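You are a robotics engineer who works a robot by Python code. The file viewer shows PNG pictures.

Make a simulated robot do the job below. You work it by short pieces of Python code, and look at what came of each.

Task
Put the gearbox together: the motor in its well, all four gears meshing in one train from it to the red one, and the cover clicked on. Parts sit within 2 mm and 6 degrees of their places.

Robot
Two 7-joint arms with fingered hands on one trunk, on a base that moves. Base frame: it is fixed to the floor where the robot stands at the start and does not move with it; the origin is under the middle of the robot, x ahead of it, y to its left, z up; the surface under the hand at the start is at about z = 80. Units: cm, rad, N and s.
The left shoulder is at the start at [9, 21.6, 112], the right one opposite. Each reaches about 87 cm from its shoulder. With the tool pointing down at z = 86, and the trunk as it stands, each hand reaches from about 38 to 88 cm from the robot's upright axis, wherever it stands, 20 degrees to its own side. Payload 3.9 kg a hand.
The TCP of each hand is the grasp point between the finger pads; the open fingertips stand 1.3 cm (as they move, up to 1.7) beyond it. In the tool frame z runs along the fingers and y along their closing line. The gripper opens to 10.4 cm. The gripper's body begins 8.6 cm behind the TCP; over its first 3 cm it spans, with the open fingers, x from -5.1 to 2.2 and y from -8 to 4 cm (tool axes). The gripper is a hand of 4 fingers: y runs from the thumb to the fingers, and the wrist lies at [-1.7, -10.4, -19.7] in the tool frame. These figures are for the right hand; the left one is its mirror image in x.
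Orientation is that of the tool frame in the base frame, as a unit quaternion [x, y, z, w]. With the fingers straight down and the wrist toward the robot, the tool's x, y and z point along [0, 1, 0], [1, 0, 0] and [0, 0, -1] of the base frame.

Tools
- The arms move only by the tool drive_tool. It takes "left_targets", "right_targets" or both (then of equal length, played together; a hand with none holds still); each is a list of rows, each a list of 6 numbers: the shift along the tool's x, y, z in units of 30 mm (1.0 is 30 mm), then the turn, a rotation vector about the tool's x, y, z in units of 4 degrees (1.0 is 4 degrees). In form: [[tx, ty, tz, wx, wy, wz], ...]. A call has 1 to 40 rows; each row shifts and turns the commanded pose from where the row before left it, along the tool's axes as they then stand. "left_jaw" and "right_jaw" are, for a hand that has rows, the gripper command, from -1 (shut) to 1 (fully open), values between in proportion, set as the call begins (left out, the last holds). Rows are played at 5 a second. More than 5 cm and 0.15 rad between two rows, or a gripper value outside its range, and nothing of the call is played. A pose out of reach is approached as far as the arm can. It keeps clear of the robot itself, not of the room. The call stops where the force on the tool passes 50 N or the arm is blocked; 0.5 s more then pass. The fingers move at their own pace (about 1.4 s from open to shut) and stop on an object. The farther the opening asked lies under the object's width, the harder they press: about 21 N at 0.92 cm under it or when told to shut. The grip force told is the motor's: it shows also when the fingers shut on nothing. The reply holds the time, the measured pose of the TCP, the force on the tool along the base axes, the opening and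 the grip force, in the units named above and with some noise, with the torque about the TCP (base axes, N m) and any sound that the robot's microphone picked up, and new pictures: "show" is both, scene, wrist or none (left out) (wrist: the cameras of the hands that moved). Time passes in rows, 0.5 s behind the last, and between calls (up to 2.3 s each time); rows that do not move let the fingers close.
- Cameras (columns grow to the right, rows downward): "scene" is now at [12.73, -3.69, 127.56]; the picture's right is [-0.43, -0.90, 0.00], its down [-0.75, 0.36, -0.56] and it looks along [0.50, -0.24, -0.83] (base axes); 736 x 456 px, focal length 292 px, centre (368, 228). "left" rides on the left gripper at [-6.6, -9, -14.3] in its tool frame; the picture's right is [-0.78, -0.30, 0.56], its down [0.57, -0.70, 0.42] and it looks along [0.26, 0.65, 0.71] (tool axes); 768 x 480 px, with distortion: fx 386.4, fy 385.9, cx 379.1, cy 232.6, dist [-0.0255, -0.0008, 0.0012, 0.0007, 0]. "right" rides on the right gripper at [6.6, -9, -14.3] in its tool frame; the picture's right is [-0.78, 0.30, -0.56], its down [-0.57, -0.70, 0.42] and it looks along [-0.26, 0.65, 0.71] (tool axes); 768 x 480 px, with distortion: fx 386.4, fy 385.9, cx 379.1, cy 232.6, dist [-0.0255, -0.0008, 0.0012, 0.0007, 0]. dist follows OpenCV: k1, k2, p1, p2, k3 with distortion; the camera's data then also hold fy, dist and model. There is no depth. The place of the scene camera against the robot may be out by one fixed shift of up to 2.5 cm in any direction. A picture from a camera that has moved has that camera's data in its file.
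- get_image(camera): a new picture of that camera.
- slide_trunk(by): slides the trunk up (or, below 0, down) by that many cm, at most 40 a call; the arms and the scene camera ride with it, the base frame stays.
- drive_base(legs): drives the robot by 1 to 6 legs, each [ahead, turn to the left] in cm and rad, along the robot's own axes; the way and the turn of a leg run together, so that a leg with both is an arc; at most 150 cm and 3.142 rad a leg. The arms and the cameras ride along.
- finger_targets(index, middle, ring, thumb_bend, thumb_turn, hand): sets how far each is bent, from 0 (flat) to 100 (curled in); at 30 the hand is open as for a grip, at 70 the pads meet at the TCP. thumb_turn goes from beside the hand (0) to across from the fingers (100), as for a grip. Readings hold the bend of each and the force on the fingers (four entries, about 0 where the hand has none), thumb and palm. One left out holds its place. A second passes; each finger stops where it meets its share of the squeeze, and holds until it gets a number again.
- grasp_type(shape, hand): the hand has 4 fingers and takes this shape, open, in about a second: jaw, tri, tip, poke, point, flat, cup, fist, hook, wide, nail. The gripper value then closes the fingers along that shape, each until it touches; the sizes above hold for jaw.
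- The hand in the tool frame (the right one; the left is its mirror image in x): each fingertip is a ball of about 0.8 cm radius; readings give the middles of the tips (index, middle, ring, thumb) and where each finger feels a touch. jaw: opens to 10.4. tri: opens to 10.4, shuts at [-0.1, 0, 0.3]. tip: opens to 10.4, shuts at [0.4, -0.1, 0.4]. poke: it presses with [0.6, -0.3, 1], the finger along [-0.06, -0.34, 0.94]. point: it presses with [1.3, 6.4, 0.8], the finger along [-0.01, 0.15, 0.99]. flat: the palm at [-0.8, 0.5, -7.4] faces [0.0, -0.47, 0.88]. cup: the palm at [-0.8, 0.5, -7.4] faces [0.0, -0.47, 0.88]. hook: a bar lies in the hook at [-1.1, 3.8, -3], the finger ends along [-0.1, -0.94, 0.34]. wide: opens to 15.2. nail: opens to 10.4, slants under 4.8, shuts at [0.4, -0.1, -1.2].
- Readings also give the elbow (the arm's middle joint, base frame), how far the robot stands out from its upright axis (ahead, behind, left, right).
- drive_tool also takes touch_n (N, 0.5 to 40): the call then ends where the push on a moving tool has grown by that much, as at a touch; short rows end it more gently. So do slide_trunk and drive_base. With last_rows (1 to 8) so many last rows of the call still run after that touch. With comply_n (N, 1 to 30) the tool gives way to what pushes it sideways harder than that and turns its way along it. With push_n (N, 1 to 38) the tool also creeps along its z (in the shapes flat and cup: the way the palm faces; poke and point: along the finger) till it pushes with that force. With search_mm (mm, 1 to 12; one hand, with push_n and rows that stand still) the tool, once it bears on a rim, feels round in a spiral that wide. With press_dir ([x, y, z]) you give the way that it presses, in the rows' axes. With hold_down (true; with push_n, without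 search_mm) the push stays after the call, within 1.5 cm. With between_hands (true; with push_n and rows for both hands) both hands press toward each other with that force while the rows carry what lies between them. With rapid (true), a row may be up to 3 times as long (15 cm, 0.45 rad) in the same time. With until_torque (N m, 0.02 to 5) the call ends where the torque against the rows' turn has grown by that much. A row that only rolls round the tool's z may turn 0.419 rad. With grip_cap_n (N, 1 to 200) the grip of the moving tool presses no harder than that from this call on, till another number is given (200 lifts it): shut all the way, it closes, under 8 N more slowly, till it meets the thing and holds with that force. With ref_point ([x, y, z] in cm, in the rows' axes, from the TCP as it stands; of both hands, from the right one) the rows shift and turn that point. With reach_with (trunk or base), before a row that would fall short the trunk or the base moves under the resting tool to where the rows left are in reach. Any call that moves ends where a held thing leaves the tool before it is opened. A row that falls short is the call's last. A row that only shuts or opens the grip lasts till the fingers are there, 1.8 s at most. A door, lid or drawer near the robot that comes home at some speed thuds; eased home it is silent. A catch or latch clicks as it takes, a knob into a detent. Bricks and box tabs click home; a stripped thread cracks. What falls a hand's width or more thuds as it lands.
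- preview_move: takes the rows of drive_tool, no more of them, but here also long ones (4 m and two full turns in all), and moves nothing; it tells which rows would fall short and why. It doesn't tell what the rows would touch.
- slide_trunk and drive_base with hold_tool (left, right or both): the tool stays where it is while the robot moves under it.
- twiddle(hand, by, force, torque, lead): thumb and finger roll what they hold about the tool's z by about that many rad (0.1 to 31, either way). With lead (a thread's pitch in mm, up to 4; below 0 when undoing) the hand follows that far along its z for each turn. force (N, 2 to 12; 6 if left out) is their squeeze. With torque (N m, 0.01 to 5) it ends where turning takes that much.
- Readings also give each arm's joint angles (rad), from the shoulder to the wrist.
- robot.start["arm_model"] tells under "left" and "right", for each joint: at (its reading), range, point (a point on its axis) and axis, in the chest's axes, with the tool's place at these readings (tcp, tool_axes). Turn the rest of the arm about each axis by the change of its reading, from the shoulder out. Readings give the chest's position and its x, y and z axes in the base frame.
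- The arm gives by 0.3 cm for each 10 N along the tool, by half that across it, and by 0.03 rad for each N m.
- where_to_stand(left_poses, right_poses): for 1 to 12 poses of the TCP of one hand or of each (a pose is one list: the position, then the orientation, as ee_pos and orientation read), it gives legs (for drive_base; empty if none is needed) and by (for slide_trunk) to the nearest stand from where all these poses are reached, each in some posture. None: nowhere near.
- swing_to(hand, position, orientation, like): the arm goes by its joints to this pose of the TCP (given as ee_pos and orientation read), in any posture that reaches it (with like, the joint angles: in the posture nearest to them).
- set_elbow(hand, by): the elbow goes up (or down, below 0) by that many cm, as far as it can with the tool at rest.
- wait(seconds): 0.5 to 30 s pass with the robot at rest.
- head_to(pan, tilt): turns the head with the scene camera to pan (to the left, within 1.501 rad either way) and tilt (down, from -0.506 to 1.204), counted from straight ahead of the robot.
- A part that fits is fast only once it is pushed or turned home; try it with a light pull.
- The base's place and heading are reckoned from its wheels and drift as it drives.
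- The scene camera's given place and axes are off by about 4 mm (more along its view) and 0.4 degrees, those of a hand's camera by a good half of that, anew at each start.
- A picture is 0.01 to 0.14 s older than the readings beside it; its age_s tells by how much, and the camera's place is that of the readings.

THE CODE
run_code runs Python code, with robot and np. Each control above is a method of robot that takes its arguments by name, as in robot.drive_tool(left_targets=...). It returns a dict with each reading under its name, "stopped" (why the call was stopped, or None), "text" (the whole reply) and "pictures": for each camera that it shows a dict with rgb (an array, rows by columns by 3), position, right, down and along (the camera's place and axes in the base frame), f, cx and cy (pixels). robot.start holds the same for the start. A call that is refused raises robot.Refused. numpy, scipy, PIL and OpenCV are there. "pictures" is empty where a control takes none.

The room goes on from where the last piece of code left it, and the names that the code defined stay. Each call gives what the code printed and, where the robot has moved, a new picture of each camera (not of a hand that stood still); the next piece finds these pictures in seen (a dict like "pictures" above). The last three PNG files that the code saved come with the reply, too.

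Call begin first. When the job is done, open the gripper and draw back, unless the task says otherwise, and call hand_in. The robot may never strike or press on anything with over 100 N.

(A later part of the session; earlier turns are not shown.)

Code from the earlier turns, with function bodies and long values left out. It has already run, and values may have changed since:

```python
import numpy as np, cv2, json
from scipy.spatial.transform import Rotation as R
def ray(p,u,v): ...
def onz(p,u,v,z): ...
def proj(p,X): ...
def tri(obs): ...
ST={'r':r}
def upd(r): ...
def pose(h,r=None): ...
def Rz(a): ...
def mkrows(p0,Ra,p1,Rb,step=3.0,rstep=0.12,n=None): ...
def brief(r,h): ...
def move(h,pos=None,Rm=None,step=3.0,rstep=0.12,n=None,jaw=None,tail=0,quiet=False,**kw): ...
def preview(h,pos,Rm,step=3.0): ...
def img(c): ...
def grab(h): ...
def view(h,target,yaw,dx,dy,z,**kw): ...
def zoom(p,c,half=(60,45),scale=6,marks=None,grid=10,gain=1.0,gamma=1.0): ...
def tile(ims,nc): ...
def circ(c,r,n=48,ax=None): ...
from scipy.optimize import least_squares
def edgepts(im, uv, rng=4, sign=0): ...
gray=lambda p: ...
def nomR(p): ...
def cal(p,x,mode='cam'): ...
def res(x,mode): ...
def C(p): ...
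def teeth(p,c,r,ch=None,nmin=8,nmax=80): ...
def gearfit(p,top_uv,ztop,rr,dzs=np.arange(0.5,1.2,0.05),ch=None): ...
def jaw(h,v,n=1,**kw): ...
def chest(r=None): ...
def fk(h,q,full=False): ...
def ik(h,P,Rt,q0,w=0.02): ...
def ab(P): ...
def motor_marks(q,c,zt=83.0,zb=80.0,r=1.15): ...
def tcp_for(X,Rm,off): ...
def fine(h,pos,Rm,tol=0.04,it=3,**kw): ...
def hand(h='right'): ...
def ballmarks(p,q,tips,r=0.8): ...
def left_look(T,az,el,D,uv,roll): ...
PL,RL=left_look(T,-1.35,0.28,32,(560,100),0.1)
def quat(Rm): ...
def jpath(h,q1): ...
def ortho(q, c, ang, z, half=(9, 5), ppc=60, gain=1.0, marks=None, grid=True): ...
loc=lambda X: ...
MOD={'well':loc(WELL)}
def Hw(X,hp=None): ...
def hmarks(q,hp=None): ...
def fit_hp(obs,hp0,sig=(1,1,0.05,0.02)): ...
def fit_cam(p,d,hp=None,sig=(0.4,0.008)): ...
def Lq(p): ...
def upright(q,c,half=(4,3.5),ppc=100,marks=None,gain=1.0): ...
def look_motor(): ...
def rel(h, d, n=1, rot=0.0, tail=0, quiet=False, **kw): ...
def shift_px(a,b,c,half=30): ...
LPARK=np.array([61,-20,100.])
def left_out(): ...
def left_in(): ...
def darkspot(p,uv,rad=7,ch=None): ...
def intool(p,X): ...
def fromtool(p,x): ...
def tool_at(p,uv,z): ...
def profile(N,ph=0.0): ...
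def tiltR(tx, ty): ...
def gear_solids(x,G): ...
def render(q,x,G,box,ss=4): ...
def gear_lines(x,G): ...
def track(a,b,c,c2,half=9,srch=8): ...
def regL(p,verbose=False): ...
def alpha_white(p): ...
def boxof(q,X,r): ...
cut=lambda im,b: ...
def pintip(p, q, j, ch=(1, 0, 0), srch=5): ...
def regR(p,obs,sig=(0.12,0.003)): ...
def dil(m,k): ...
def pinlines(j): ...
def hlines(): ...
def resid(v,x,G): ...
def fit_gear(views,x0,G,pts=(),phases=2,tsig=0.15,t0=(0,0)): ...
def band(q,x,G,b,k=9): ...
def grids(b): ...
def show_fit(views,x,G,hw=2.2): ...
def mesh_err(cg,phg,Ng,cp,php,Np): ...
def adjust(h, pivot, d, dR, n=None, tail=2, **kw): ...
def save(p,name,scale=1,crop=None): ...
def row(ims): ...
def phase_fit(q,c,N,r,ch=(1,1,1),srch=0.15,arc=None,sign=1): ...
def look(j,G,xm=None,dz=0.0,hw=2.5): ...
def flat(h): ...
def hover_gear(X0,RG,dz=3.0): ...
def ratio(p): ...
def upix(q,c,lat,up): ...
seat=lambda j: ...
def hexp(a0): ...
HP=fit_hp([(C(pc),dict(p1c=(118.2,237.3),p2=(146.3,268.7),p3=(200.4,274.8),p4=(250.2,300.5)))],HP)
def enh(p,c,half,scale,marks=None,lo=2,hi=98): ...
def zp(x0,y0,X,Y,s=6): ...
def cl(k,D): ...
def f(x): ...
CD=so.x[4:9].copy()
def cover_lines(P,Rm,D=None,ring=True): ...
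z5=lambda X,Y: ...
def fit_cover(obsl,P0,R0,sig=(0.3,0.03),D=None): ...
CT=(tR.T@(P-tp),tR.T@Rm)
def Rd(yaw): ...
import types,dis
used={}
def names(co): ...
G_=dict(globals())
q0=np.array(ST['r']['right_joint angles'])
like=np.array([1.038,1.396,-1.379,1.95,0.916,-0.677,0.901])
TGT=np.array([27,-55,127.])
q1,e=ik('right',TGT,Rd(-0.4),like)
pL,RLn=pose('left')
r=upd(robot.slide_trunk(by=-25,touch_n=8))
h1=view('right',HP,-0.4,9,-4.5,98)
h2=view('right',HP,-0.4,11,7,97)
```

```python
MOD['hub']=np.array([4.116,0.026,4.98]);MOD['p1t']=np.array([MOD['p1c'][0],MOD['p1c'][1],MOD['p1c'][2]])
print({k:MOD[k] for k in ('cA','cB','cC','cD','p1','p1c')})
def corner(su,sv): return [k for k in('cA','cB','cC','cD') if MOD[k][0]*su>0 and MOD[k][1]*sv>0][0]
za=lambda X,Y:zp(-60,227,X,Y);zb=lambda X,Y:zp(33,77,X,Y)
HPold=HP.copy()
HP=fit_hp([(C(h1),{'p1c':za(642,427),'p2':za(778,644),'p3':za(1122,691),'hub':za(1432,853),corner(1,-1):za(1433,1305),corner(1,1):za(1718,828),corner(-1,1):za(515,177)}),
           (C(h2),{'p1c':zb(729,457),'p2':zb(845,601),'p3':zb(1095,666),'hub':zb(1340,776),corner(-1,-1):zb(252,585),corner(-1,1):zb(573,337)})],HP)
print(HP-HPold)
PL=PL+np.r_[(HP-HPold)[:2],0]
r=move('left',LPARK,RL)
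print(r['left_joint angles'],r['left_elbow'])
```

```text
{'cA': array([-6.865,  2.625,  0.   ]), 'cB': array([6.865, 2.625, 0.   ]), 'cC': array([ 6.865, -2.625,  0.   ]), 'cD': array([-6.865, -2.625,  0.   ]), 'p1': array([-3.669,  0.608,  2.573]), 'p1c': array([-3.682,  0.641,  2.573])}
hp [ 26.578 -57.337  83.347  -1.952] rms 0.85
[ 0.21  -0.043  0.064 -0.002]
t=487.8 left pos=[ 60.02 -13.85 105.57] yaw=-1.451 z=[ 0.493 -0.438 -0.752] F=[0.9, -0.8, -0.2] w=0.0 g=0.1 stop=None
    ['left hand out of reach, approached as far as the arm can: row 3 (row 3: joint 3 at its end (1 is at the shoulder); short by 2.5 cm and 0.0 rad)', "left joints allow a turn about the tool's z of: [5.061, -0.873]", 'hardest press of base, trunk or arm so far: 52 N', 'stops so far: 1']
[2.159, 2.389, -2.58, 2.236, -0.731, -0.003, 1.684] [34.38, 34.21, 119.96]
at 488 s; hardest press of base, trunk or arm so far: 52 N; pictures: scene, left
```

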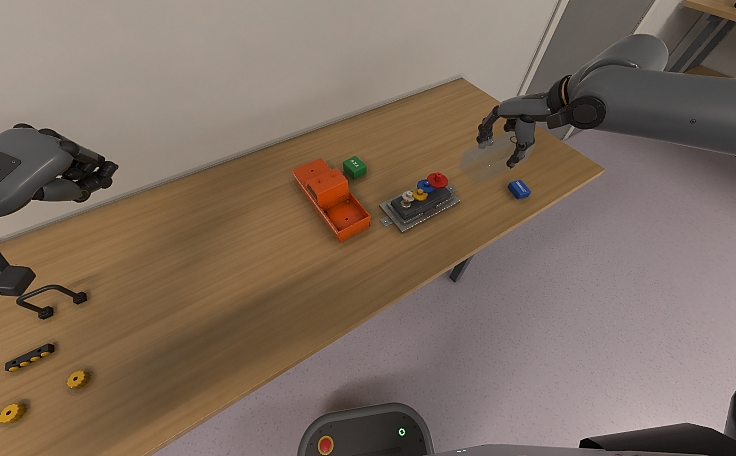

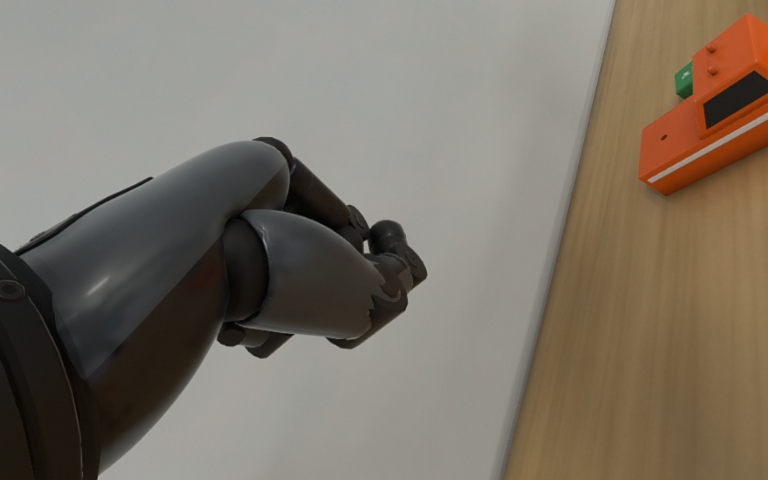

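```python
q0=np.array(ST['r']['left_joint angles']);like=np.array([0.353,1.838,-0.819,2.07,-0.99,-0.305,2.264])
TL=LPARK+[0,0,6]
q1,e=ik('left',TL,RL,like);print(q1,e)
ok=True
for t in np.linspace(0,1,9):
    Pq,Rq,pts=fk('left',q0+(q1-q0)*t,True);print(round(t,2),Pq.round(1),Rq[:,2].round(2),'elbow',pts[3].round(0),'wrist',pts[5].round(0),'a',ab(Pq)[0].round(0))
    ok&=Pq[2]>99 and pts[5][2]>104 and ab(Pq)[0]<75
if ok:
    r=upd(robot.swing_to(hand='left',position=list(TL),orientation=list(quat(RL)),like=[float(x) for x in q1]))
    brief(r,'left');print(r['left_joint angles'],r['left_elbow'])
    preview('left',PL+[0,0,7],RL)
```

```text
[ 0.425  2.013 -0.798  2.121 -0.977 -0.248  2.411] 1.9809754068215092e-05
0.0 [ 60.1 -13.7 105.7] [ 0.49 -0.44 -0.75] elbow [ 35.  34. 120.] wrist [ 51.   4. 115.] a 61.0
0.12 [ 62.5 -11.5 106.4] [ 0.55 -0.36 -0.75] elbow [ 35.  34. 123.] wrist [ 52.   5. 117.] a 62.0
0.25 [ 64.1 -10.5 107.1] [ 0.59 -0.31 -0.75] elbow [ 35.  34. 126.] wrist [ 52.   5. 118.] a 63.0
0.38 [ 65.  -10.7 107.6] [ 0.61 -0.28 -0.74] elbow [ 36.  33. 128.] wrist [ 53.   5. 118.] a 64.0
0.5 [ 65.1 -11.8 107.7] [ 0.62 -0.27 -0.74] elbow [ 37.  32. 129.] wrist [ 53.   3. 118.] a 64.0
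0.62 [ 64.7 -13.7 107.5] [ 0.61 -0.29 -0.74] elbow [ 38.  30. 130.] wrist [ 53.   2. 118.] a 65.0
0.75 [ 63.7 -15.9 107. ] [ 0.59 -0.33 -0.74] elbow [ 39.  29. 131.] wrist [ 52.   0. 117.] a 65.0
0.88 [ 62.4 -18.  106.4] [ 0.55 -0.38 -0.75] elbow [ 41.  28. 130.] wrist [ 52.  -1. 117.] a 64.0
1.0 [ 61. -20. 106.] [ 0.5  -0.43 -0.75] elbow [ 42.  28. 130.] wrist [ 51.  -2. 116.] a 64.0
t=491.4 left pos=[ 60.94 -20.02 106.09] yaw=-1.441 z=[ 0.504 -0.432 -0.748] F=[-0.2, 0.0, -0.4] w=0.0 g=0.1 stop=None
    ['hardest press of base, trunk or arm so far: 52 N', 'stops so far: 1']
[0.492, 2.012, -0.867, 2.131, -0.965, -0.251, 2.389] [41.63, 27.45, 129.48]
every row is in reach
left fingertips at the last pose, as now bent (base frame): [[31.0, -33.6, 102.2], [32.6, -32.8, 102.8], [34.0, -31.7, 103.7], [32.0, -37.6, 100.1]]
at 491 s; hardest press of base, trunk or arm so far: 52 N; pictures: scene, left
```

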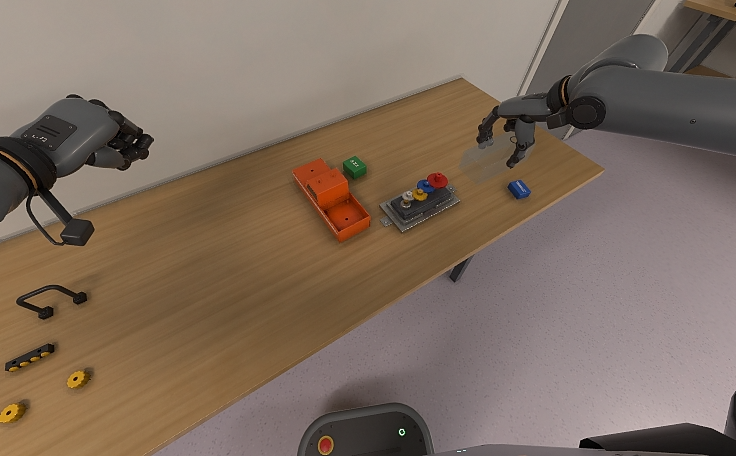

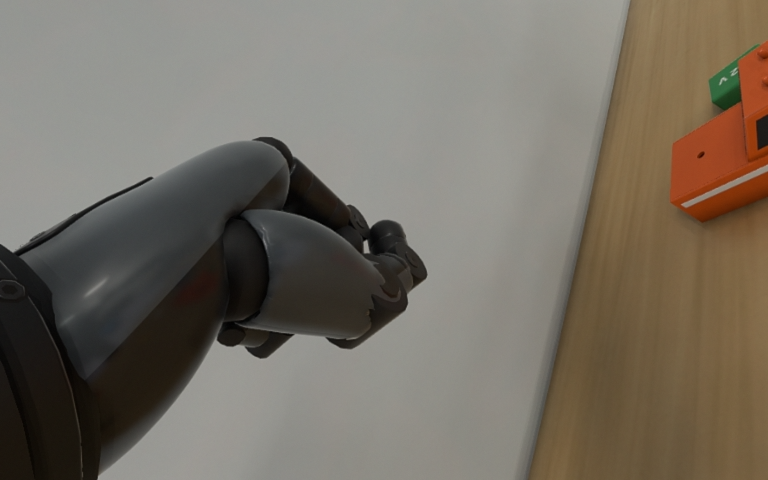

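```python
def cover_tool(h,du=0,dv=0,dyaw=0):
    Rc_=Rz(HP[3]+dyaw);Rt_=Rc_@CT[1].T
    return Hw([du,dv,h])-Rt_@CT[0],Rt_
r=move('left',LPARK,RL,quiet=True)
r=move('left',PL+[0,0,7],RL,step=3)
print(r['left_joint angles'],r['left_elbow'])
if not r['stopped'] and np.linalg.norm(pose('left')[0]-PL-[0,0,7])<0.6:
    r=move('left',PL,RL,step=2,touch_n=5,tail=2);print(r['left_joint angles'],r['left_elbow'])
    pt,Rt=cover_tool(6.5);print(pt,Rt)
    assert Rt[2,2]<-0.99
    r=move('right',pt+[0,0,4],Rt,step=2)
    r=move('right',pt,Rt,step=1,tail=2,touch_n=4)
    k1=grab('right');kl=grab('left');ql=regL(kl)
    save(enh(k1,(340,310),(180,160),5),'a.png')
    save(zoom(kl,(620,130),(150,130),6,gain=1.2),'b.png')
```

```text
t=495.9 left pos=[ 34.68 -35.99  98.57] yaw=-1.434 z=[ 0.501 -0.429 -0.751] F=[0.2, 1.0, 0.2] w=0.0 g=0.0 stop=None
    ["left joints allow a turn about the tool's z of: [5.061, -1.571]", 'hardest press of base, trunk or arm so far: 52 N', 'stops so far: 1']
[0.778, 0.855, -1.332, 2.321, -0.377, -1.339, 1.145] [47.33, 7.84, 105.27]
t=499.7 left pos=[ 34.5  -36.46  91.75] yaw=-1.444 z=[ 0.501 -0.433 -0.749] F=[0.1, -0.7, -0.5] w=0.0 g=0.0 stop=None
    ["left joints allow a turn about the tool's z of: [3.84, -1.745]", 'hardest press of base, trunk or arm so far: 52 N', 'stops so far: 1']
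[0.709, 0.82, -1.433, 2.162, -0.548, -1.237, 1.267] [46.33, 8.45, 102.95]
[ 26.757 -57.426  92.959] [[ 0.374  0.927 -0.   ]
 [ 0.927 -0.374  0.015]
 [ 0.014 -0.006 -1.   ]]
t=501.6 right pos=[ 26.62 -57.2   97.05] yaw=-0.384 z=[ 0.001  0.013 -1.   ] F=[-0.4, 0.6, -0.3] w=5.03 g=13.9 stop=None
    ["right joints allow a turn about the tool's z of: [2.443, -3.316]", 'hardest press of base, trunk or arm so far: 52 N', 'stops so far: 1']
t=504.2 right pos=[ 26.81 -57.58  92.92] yaw=-0.384 z=[-0.005  0.018 -1.   ] F=[0.6, -0.6, -0.5] w=5.01 g=13.4 stop=None
    ["right joints allow a turn about the tool's z of: [2.443, -3.316]", 'hardest press of base, trunk or arm so far: 52 N', 'stops so far: 1']
regL n 7 rms 0.15
at 504 s; hardest press of base, trunk or arm so far: 52 N; pictures: scene, right, left, a.png, b.png
```

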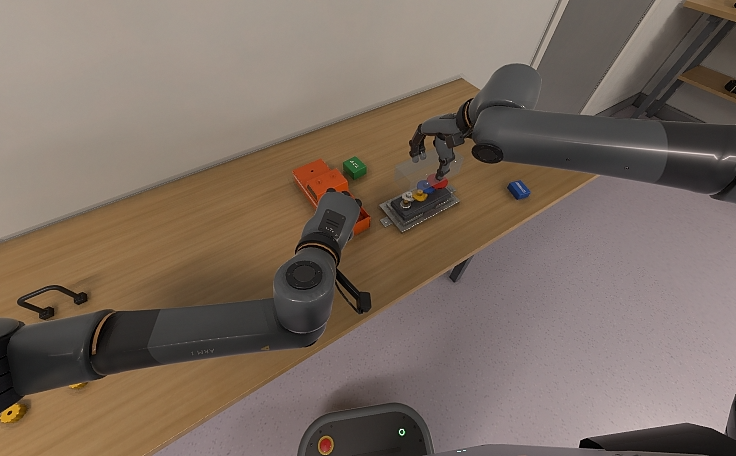

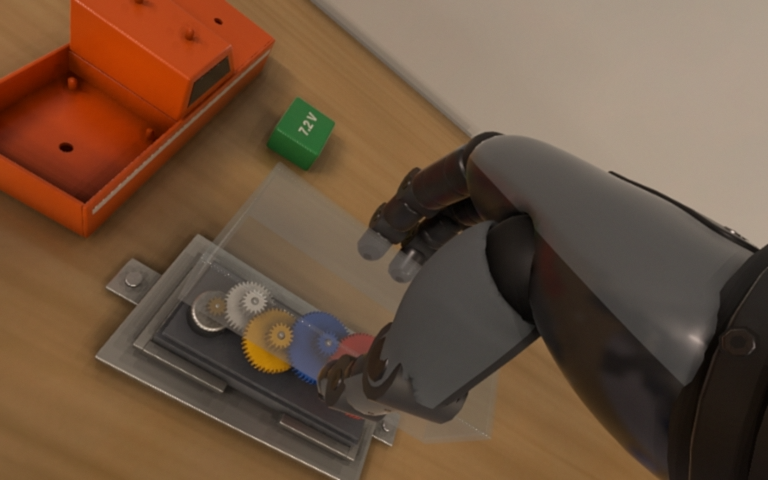

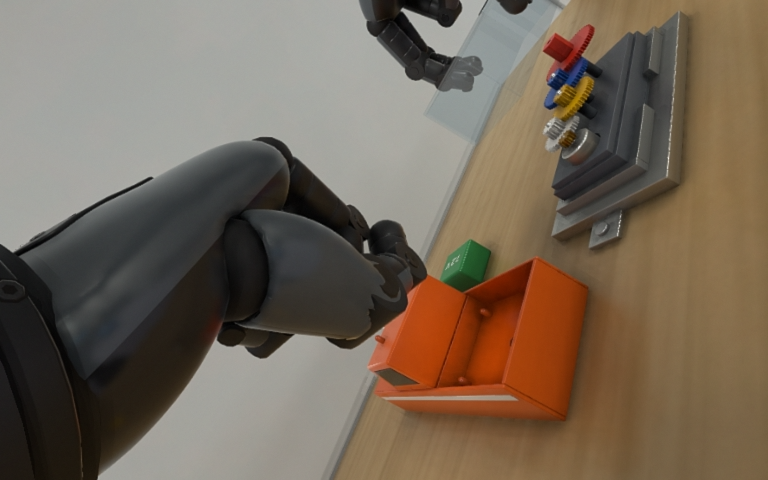

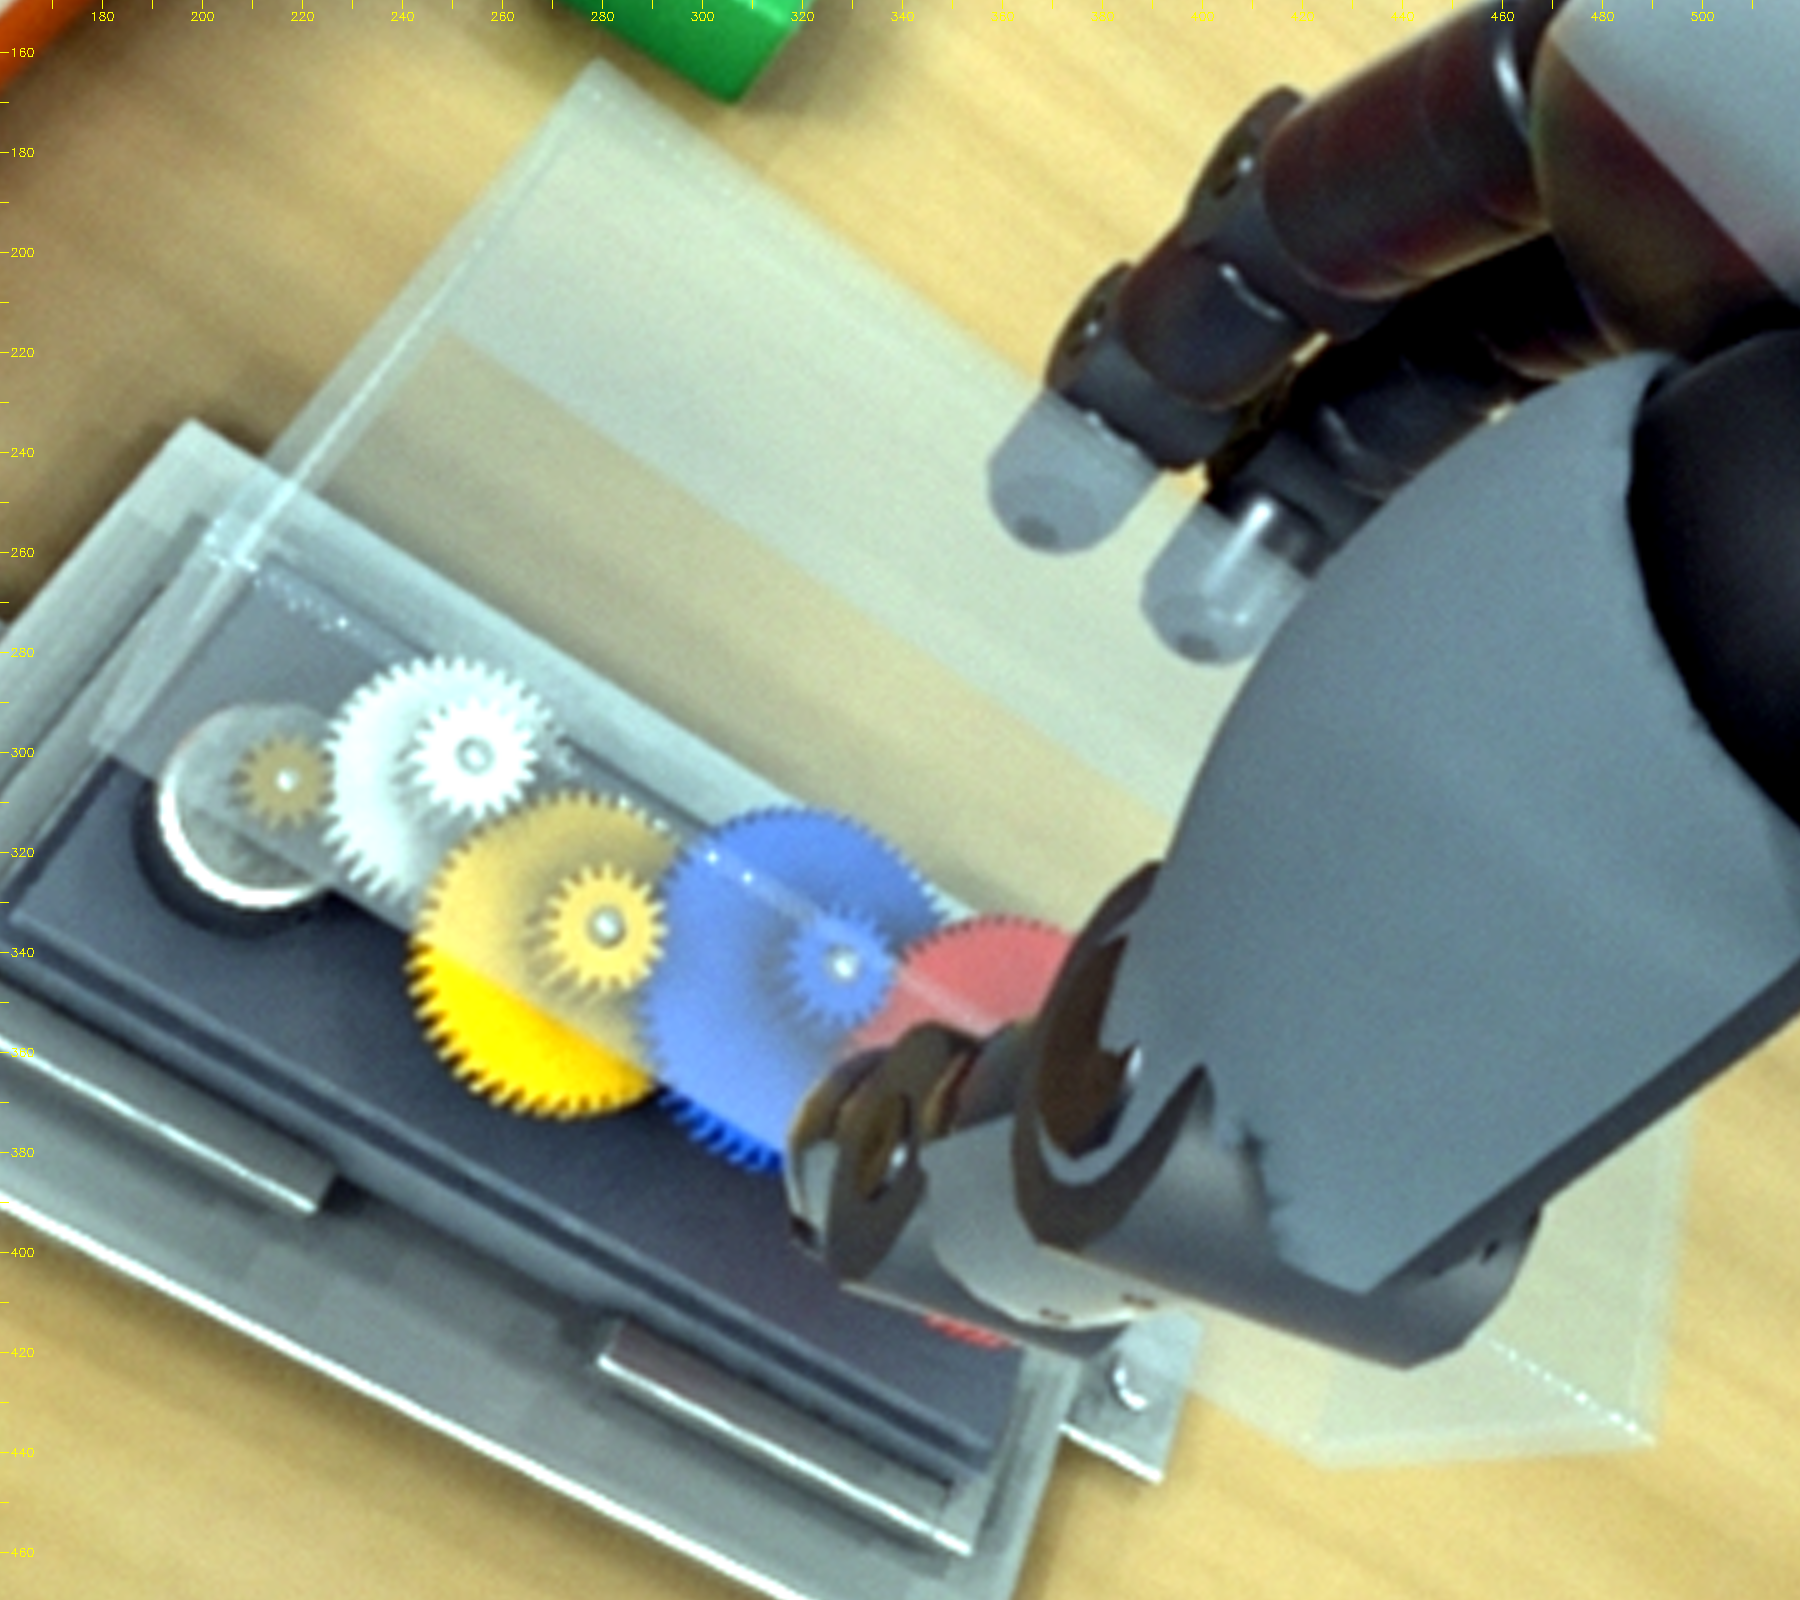

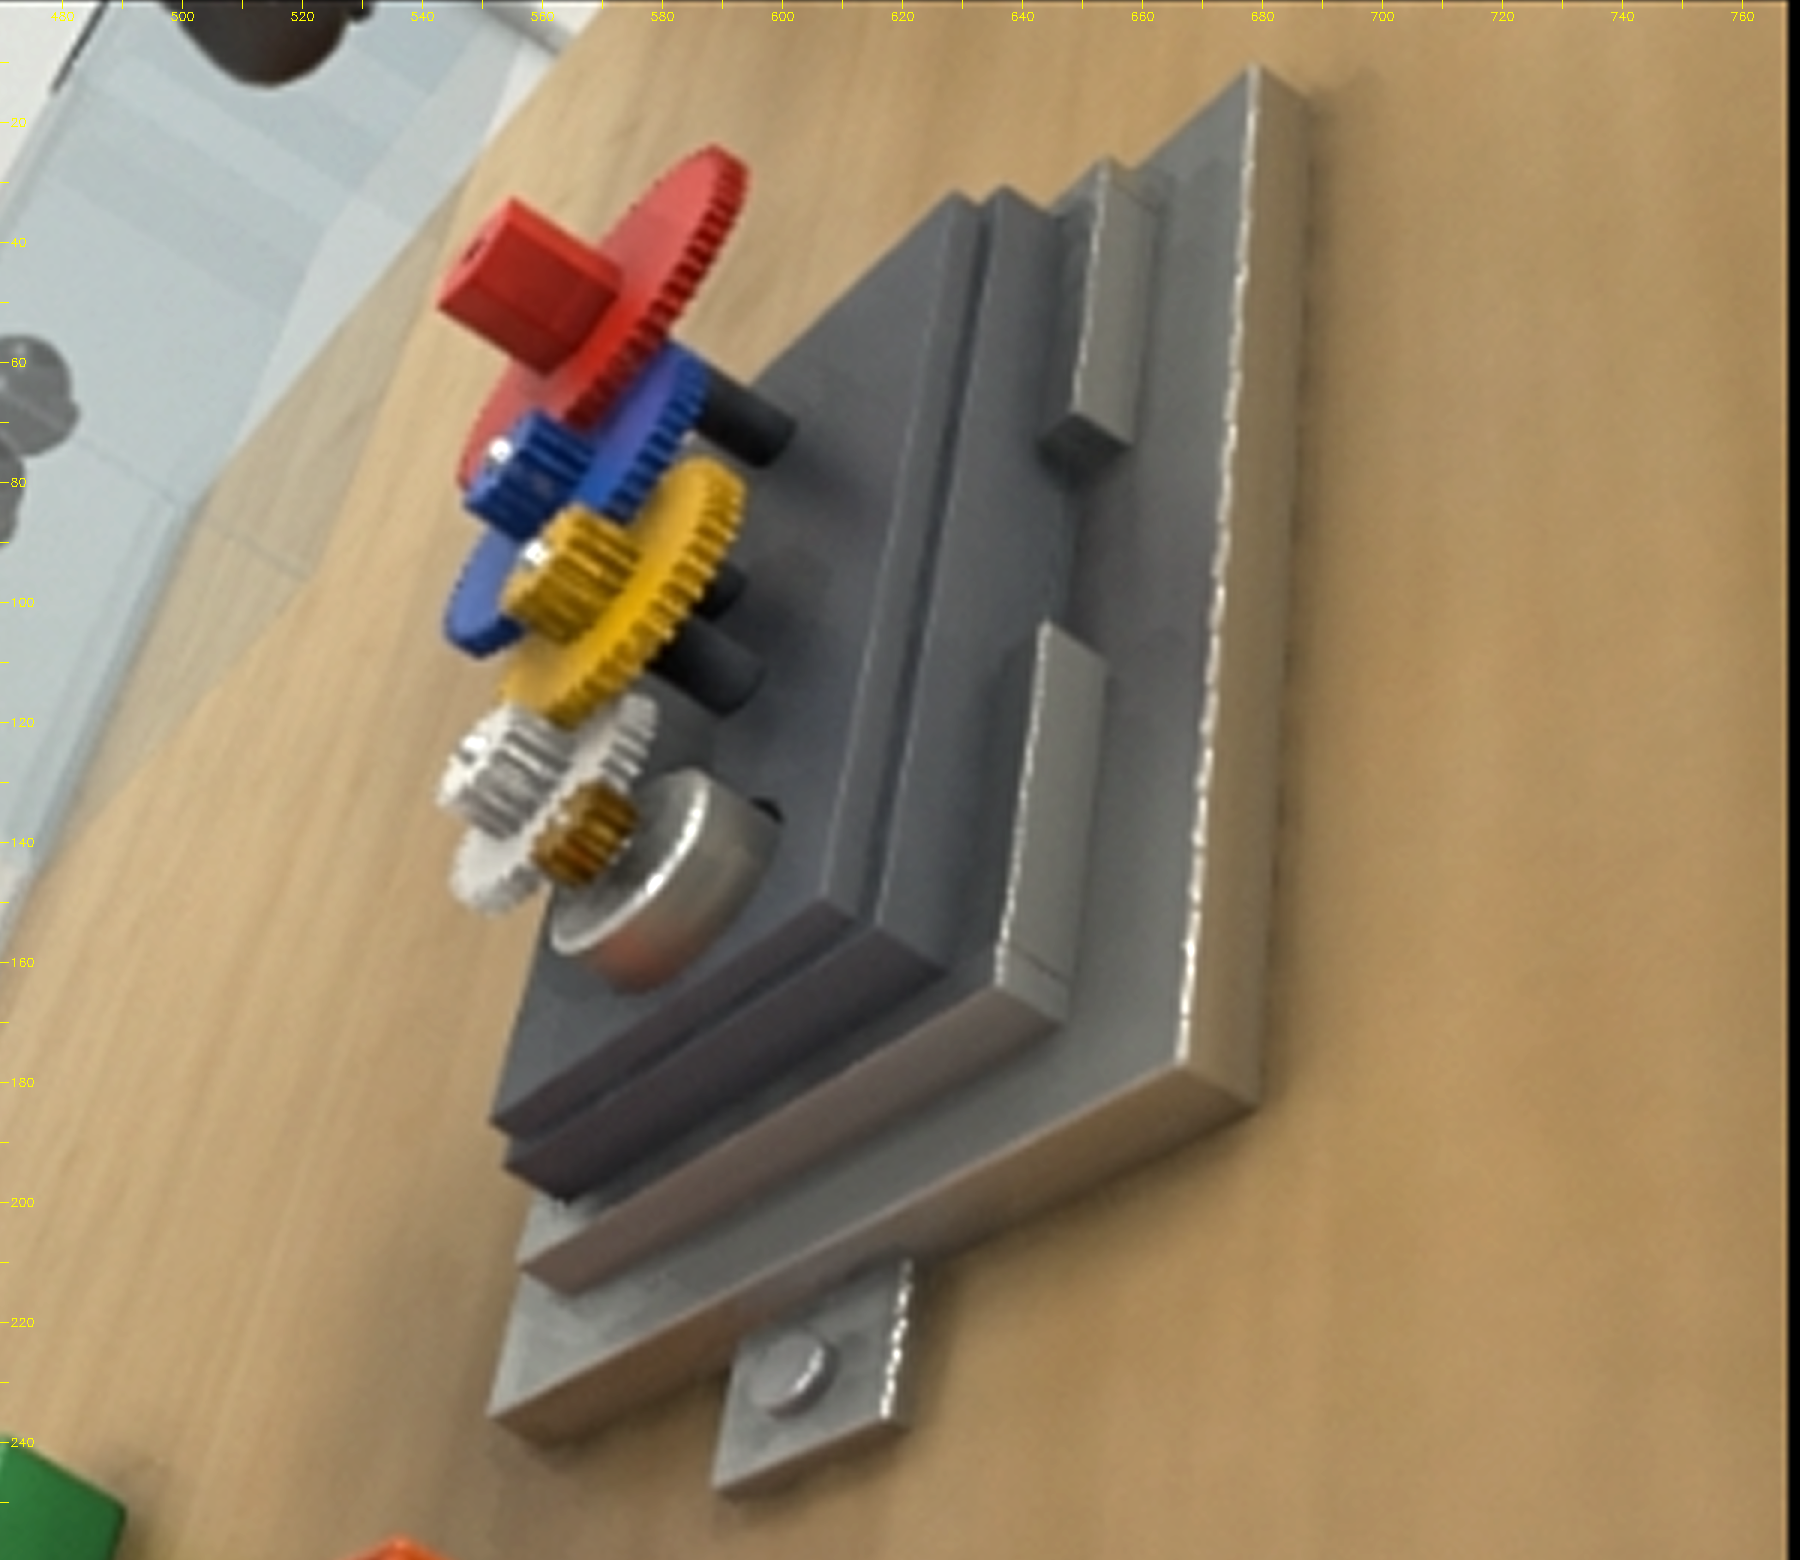

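```python
zk=lambda X,Y:zp(160,150,X,Y,5)
qr=regR(k1,[('p1c',zk(476,755)),('p2',zk(608,928)),('p3',zk(844,965)),('cD',zk(12,915)),('cC',zk(995,1440))])
def cov_now(p,q=None):
    tp_,tR_=p['tool'];return tp_+tR_@CT[0],tR_@CT[1]
def cov_rep(P_,R_):
    Rh=Rz(HP[3]);loc=Rh.T@(P_-HP[:3]);rv=R.from_matrix(Rh.T@R_).as_rotvec()
    print('cover in housing frame',loc.round(3),'rot(u,v,z)',rv.round(4));return loc,rv
Pc,Rc=cov_now(k1);cov_rep(Pc,Rc)
obR={(-1,1,1):zk(597,55),(-1,-1,0):zk(89,740),(-1,-1,1):zk(200,540),(1,-1,0):zk(1322,1468),(1,-1,1):zk(1655,1446)}
Pc,Rc=fit_cover([(qr,obR)],Pc,Rc);cov_rep(Pc,Rc)
save(zoom(kl,(500,80),(100,85),9,gain=1.0),'a.png')
save(zoom(kl,(560,110),(150,120),6,[proj(ql,l) for l in cover_lines(Pc,Rc)+hlines()[:1]],gain=1.0),'b.png')
```

```text
regR rms 0.56 shift [-0.059  0.097  0.206] [-0.005  0.003  0.003]
cover in housing frame [0.121 0.09  6.462] rot(u,v,z) [-0.005  0.001 -0.   ]
cover fit [-0.089  0.102  0.105  0.004 -0.    -0.011] [-0.1  0.3 -0.4 -0.1  0.2 -0.2  0.5 -0.4 -0.2  0.3]
cover in housing frame [ 0.06  -0.03   6.567] rot(u,v,z) [-0.007  0.005 -0.012]
at 504 s; hardest press of base, trunk or arm so far: 52 N; pictures: a.png, b.png
```

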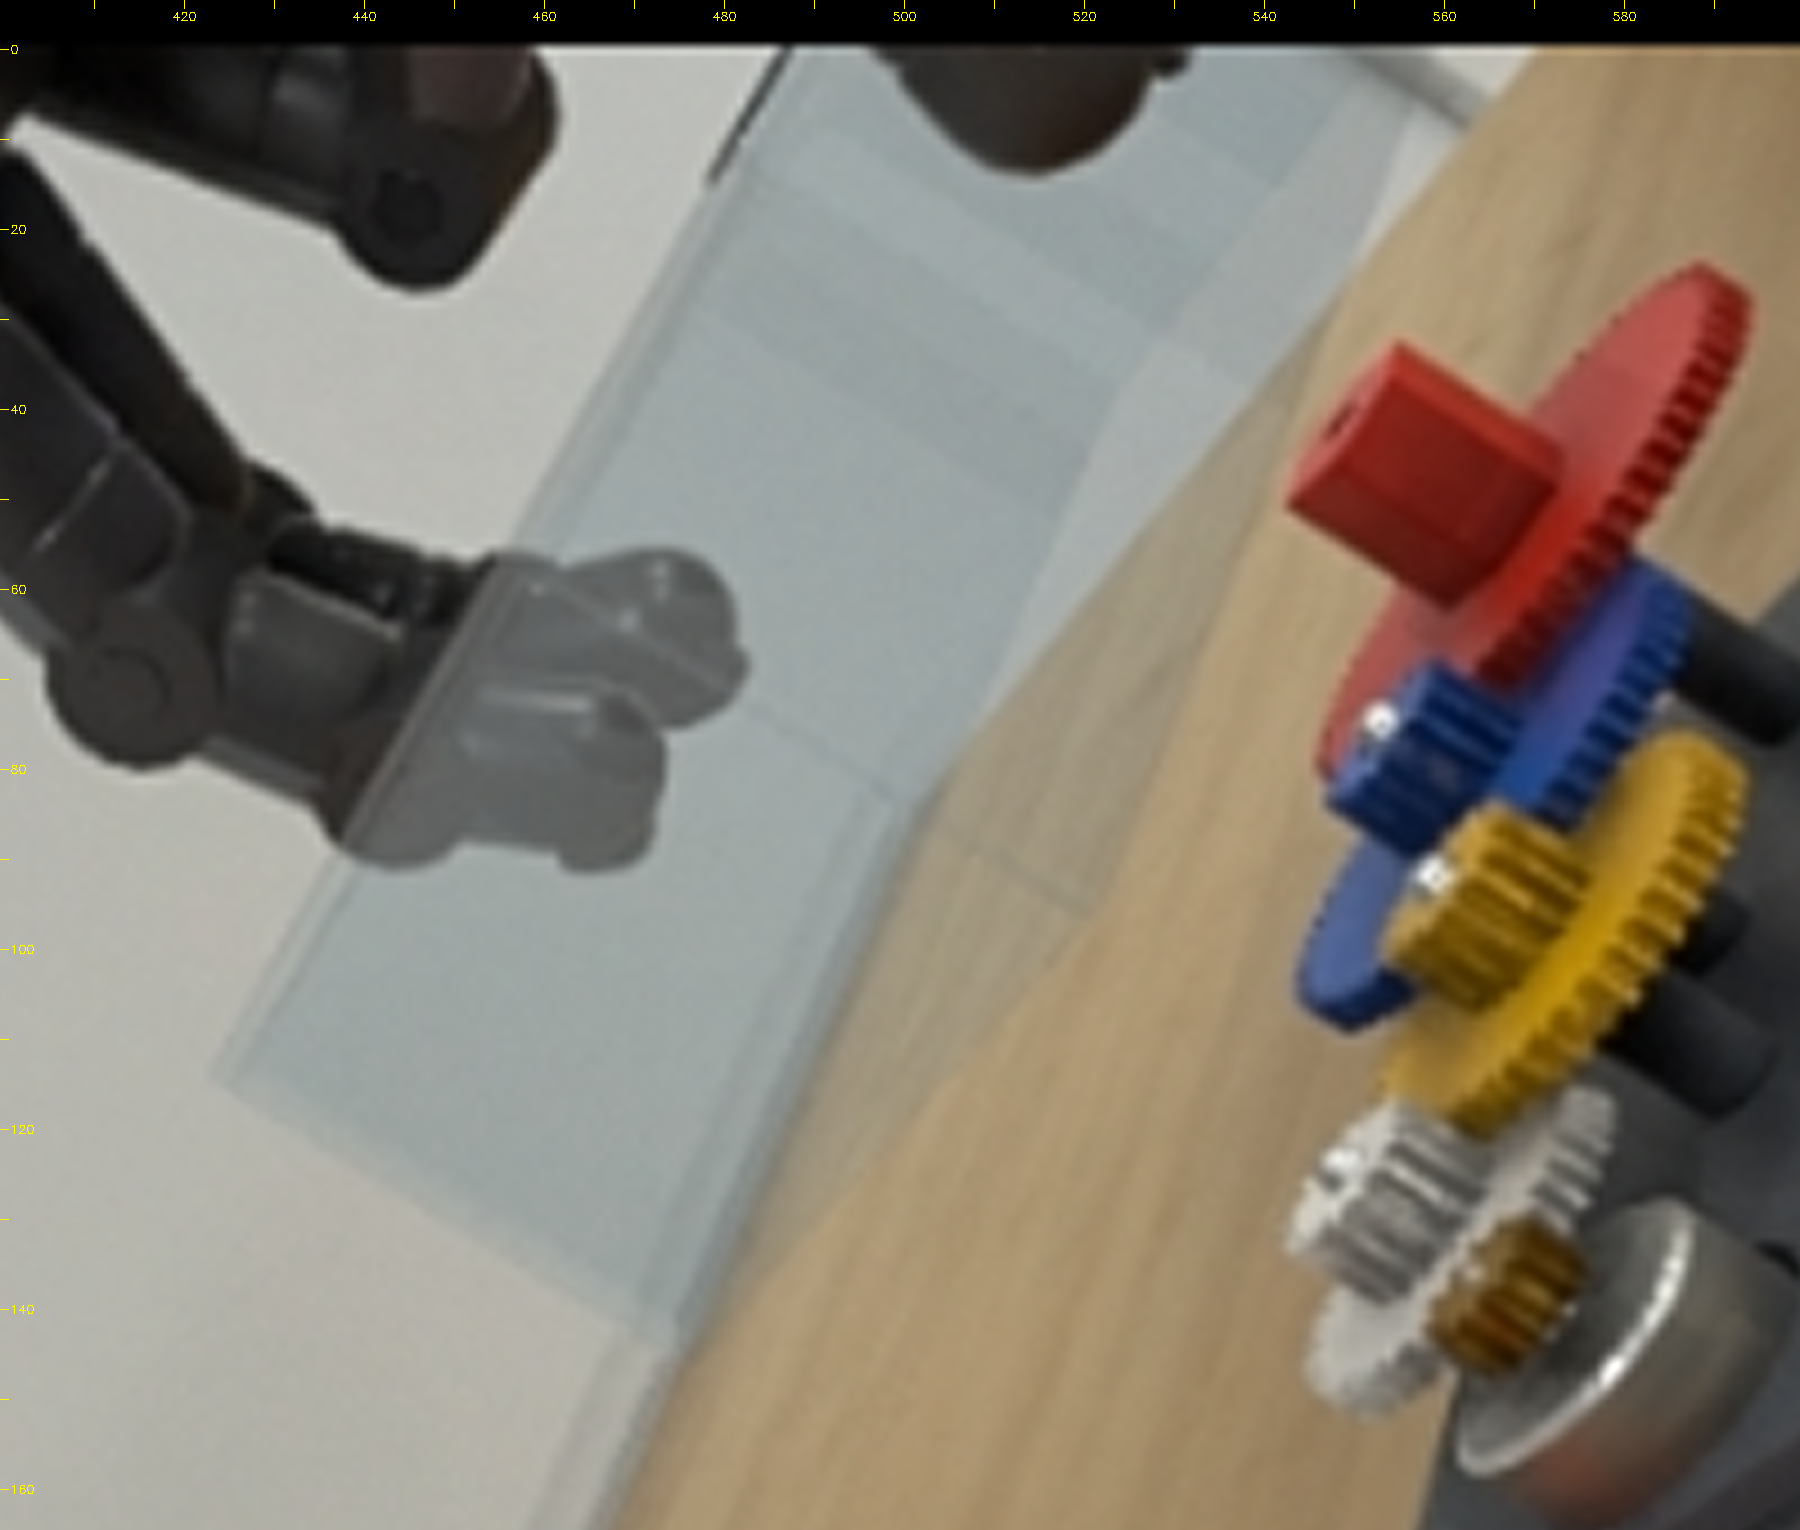

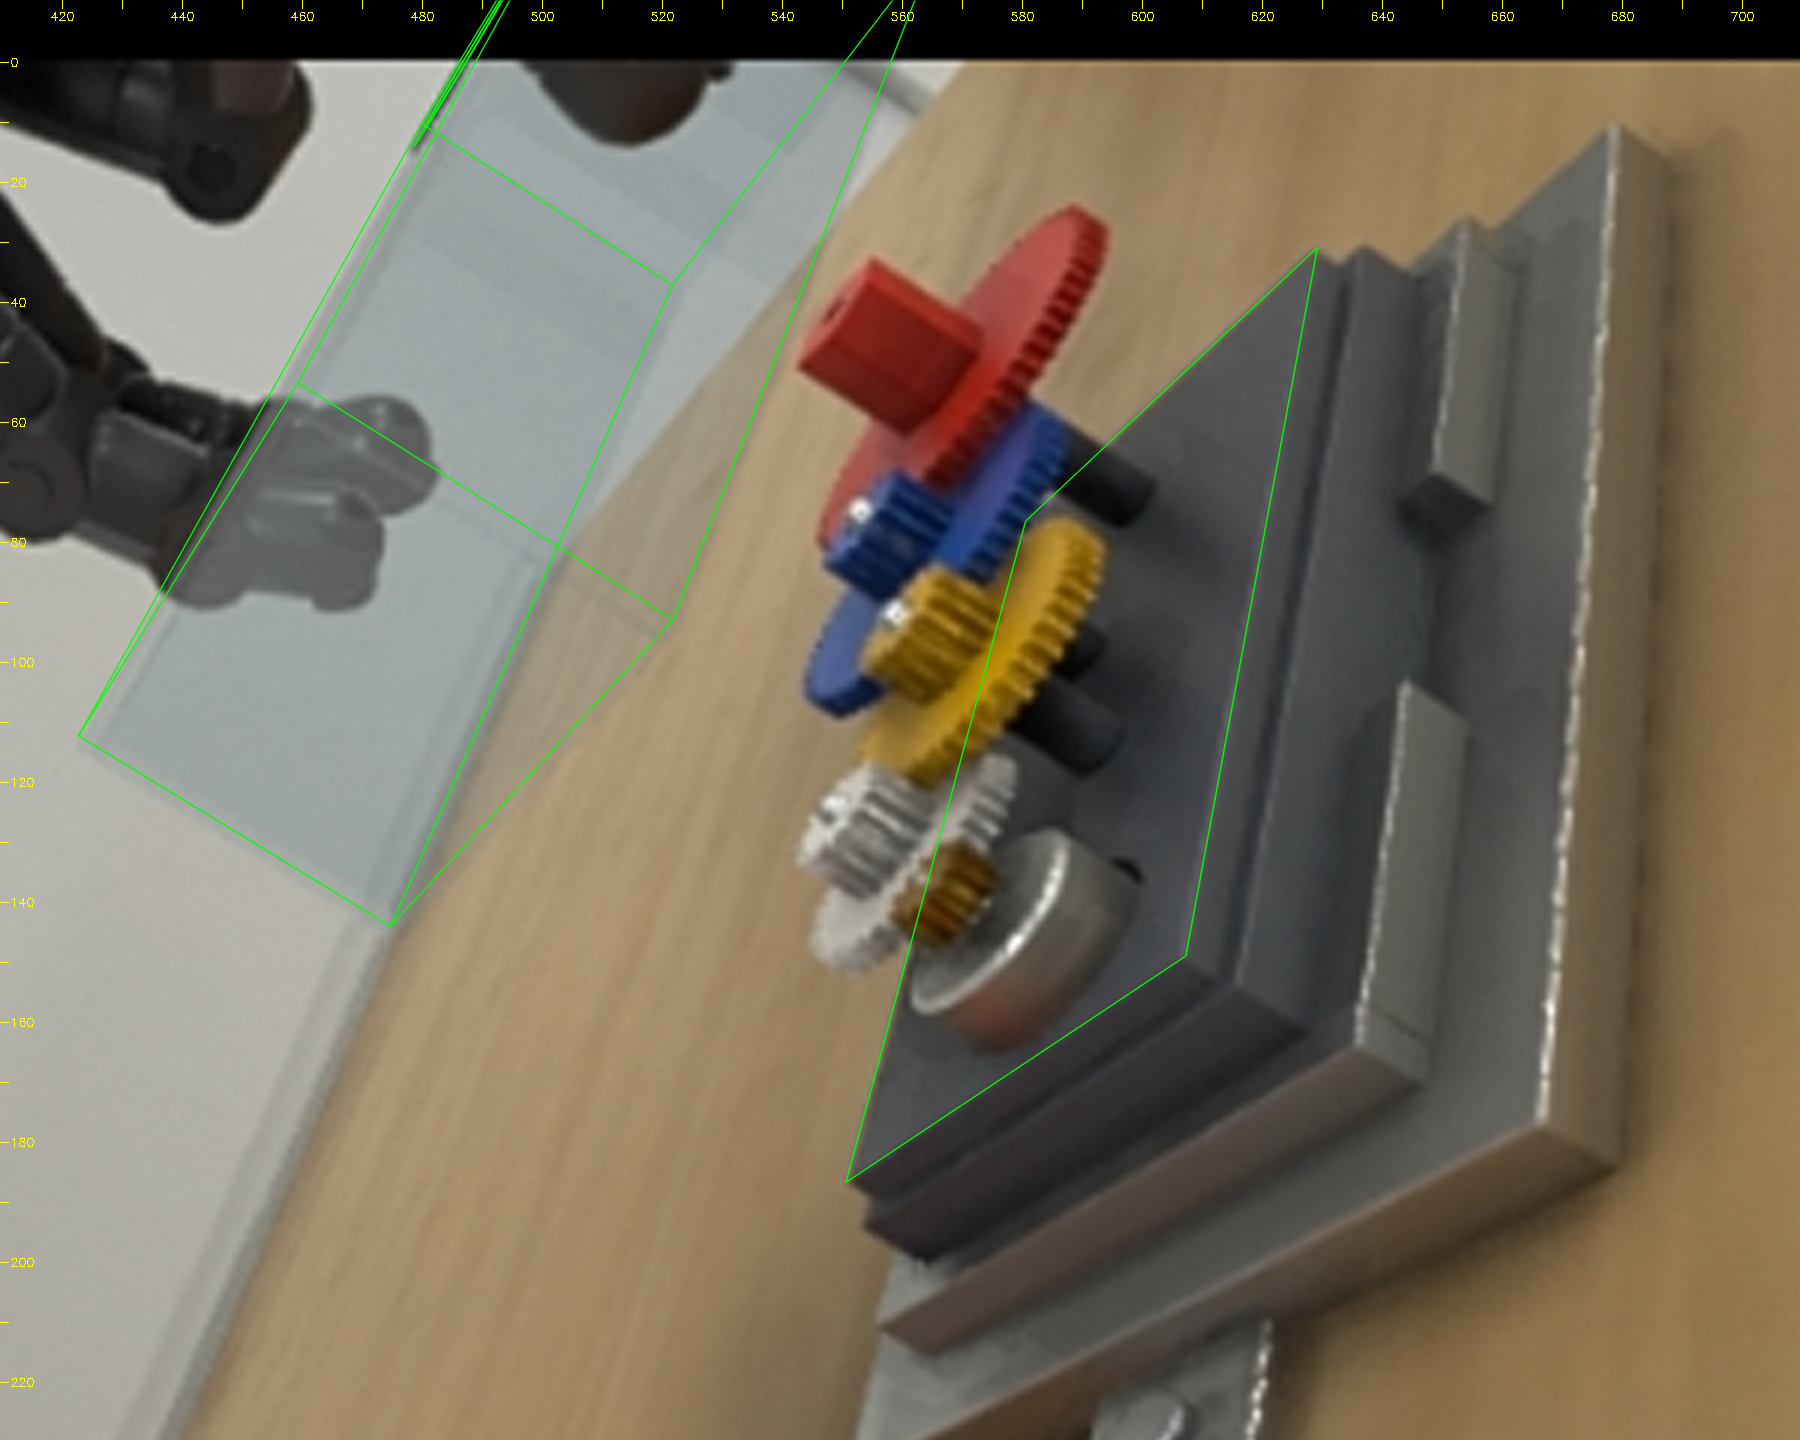

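```python
def fit_cover2(obsl,P0_,R0_,sig=(0.3,0.03)):
    # keys: corner tuple -> uv ; (cornerA,cornerB,i) -> a point on that edge
    def res(x):
        P_=P0_+x[:3];R_=R.from_rotvec(x[3:6]).as_matrix()@R0_;out=[]
        for q,d in obsl:
            for k,uv in d.items():
                if k!='ring' and isinstance(k[0],tuple):
                    A,B=P_+R_@cl(k[0],CD),P_+R_@cl(k[1],CD)
                    U=proj(q,np.linspace(A,B,41));i=min(39,max(0,np.argmin(np.linalg.norm((U[1:]+U[:-1])/2-uv,axis=1))))
                    t=U[i+1]-U[i];t/=np.linalg.norm(t);w=uv-U[i];out.append([t[0]*w[1]-t[1]*w[0]])
                else: out.append(proj(q,P_+R_@cl(k,CD))-uv)
        return np.concatenate(out+[x[:3]/sig[0]*0.4,x[3:]/sig[1]*0.4])
    so_=least_squares(res,np.zeros(6));print('resid',so_.fun[:-6].round(1))
    return P0_+so_.x[:3],R.from_rotvec(so_.x[3:6]).as_matrix()@R0_
zl=lambda X,Y:zp(400,-5,X,Y,9)
obL={(-1,1,1):zl(206,1077),(-1,1,0):zl(668,1365),(-1,-1,0):zl(1103,915),((-1,-1,0),(1,-1,0),0):zl(1408,122)}
Pc,Rc=fit_cover2([(qr,obR),(ql,obL)],Pc,Rc);loc,rv=cov_rep(Pc,Rc)
def correct(Pc_,Rc_,h,**kw):
    dR=Rz(HP[3])@Rc_.T;d=Hw([0,0,h])-Pc_
    print('shift',d.round(3),'turn',R.from_matrix(dR).as_rotvec().round(4))
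    assert np.linalg.norm(R.from_matrix(dR).as_rotvec())<0.1 and np.linalg.norm(d[:2])<1
    return adjust('right',Pc_,d,dR,**kw)
tp_,tR_=k1['tool'];CT=(tR_.T@(Pc-tp_),tR_.T@Rc);print(CT)
r=correct(Pc,Rc,3.9,touch_n=3)
def clook(tag=''):
    global kr,kl,ql
    kr=grab('right');kl=grab('left');ql=regL(kl)
    save(enh(kr,(340,310),(180,160),5,lo=1,hi=99.5),'a.png')
    save(zoom(kl,(570,105),(105,110),8,gain=1.1),'b.png')
clook()
```

```text
resid [-0.2  0.4  0.6 -1.1 -0.4 -0.8  0.4 -0.9 -1.2  0.3  0.8 -0.8  1.2 -1.2  0.3 -1.2  0.7]
cover in housing frame [0.075 0.034 6.515] rot(u,v,z) [ 0.002 -0.004 -0.018]
(array([ 0.018, -0.237,  3.061]), array([[-1.   , -0.015,  0.019],
       [-0.015,  1.   , -0.013],
       [-0.019, -0.013, -1.   ]]))
shift [-0.003  0.082 -2.615] turn [0.004 0.    0.018]
t=506.1 right pos=[ 27.01 -57.31  90.38] yaw=-0.365 z=[-0.004  0.017 -1.   ] F=[0.6, 0.0, -0.8] w=5.0 g=14.1 stop=None
    ["right joints allow a turn about the tool's z of: [2.443, -3.316]", 'hardest press of base, trunk or arm so far: 52 N', 'stops so far: 1']
regL n 7 rms 0.16
at 506 s; hardest press of base, trunk or arm so far: 52 N; pictures: scene, right, a.png, b.png
```

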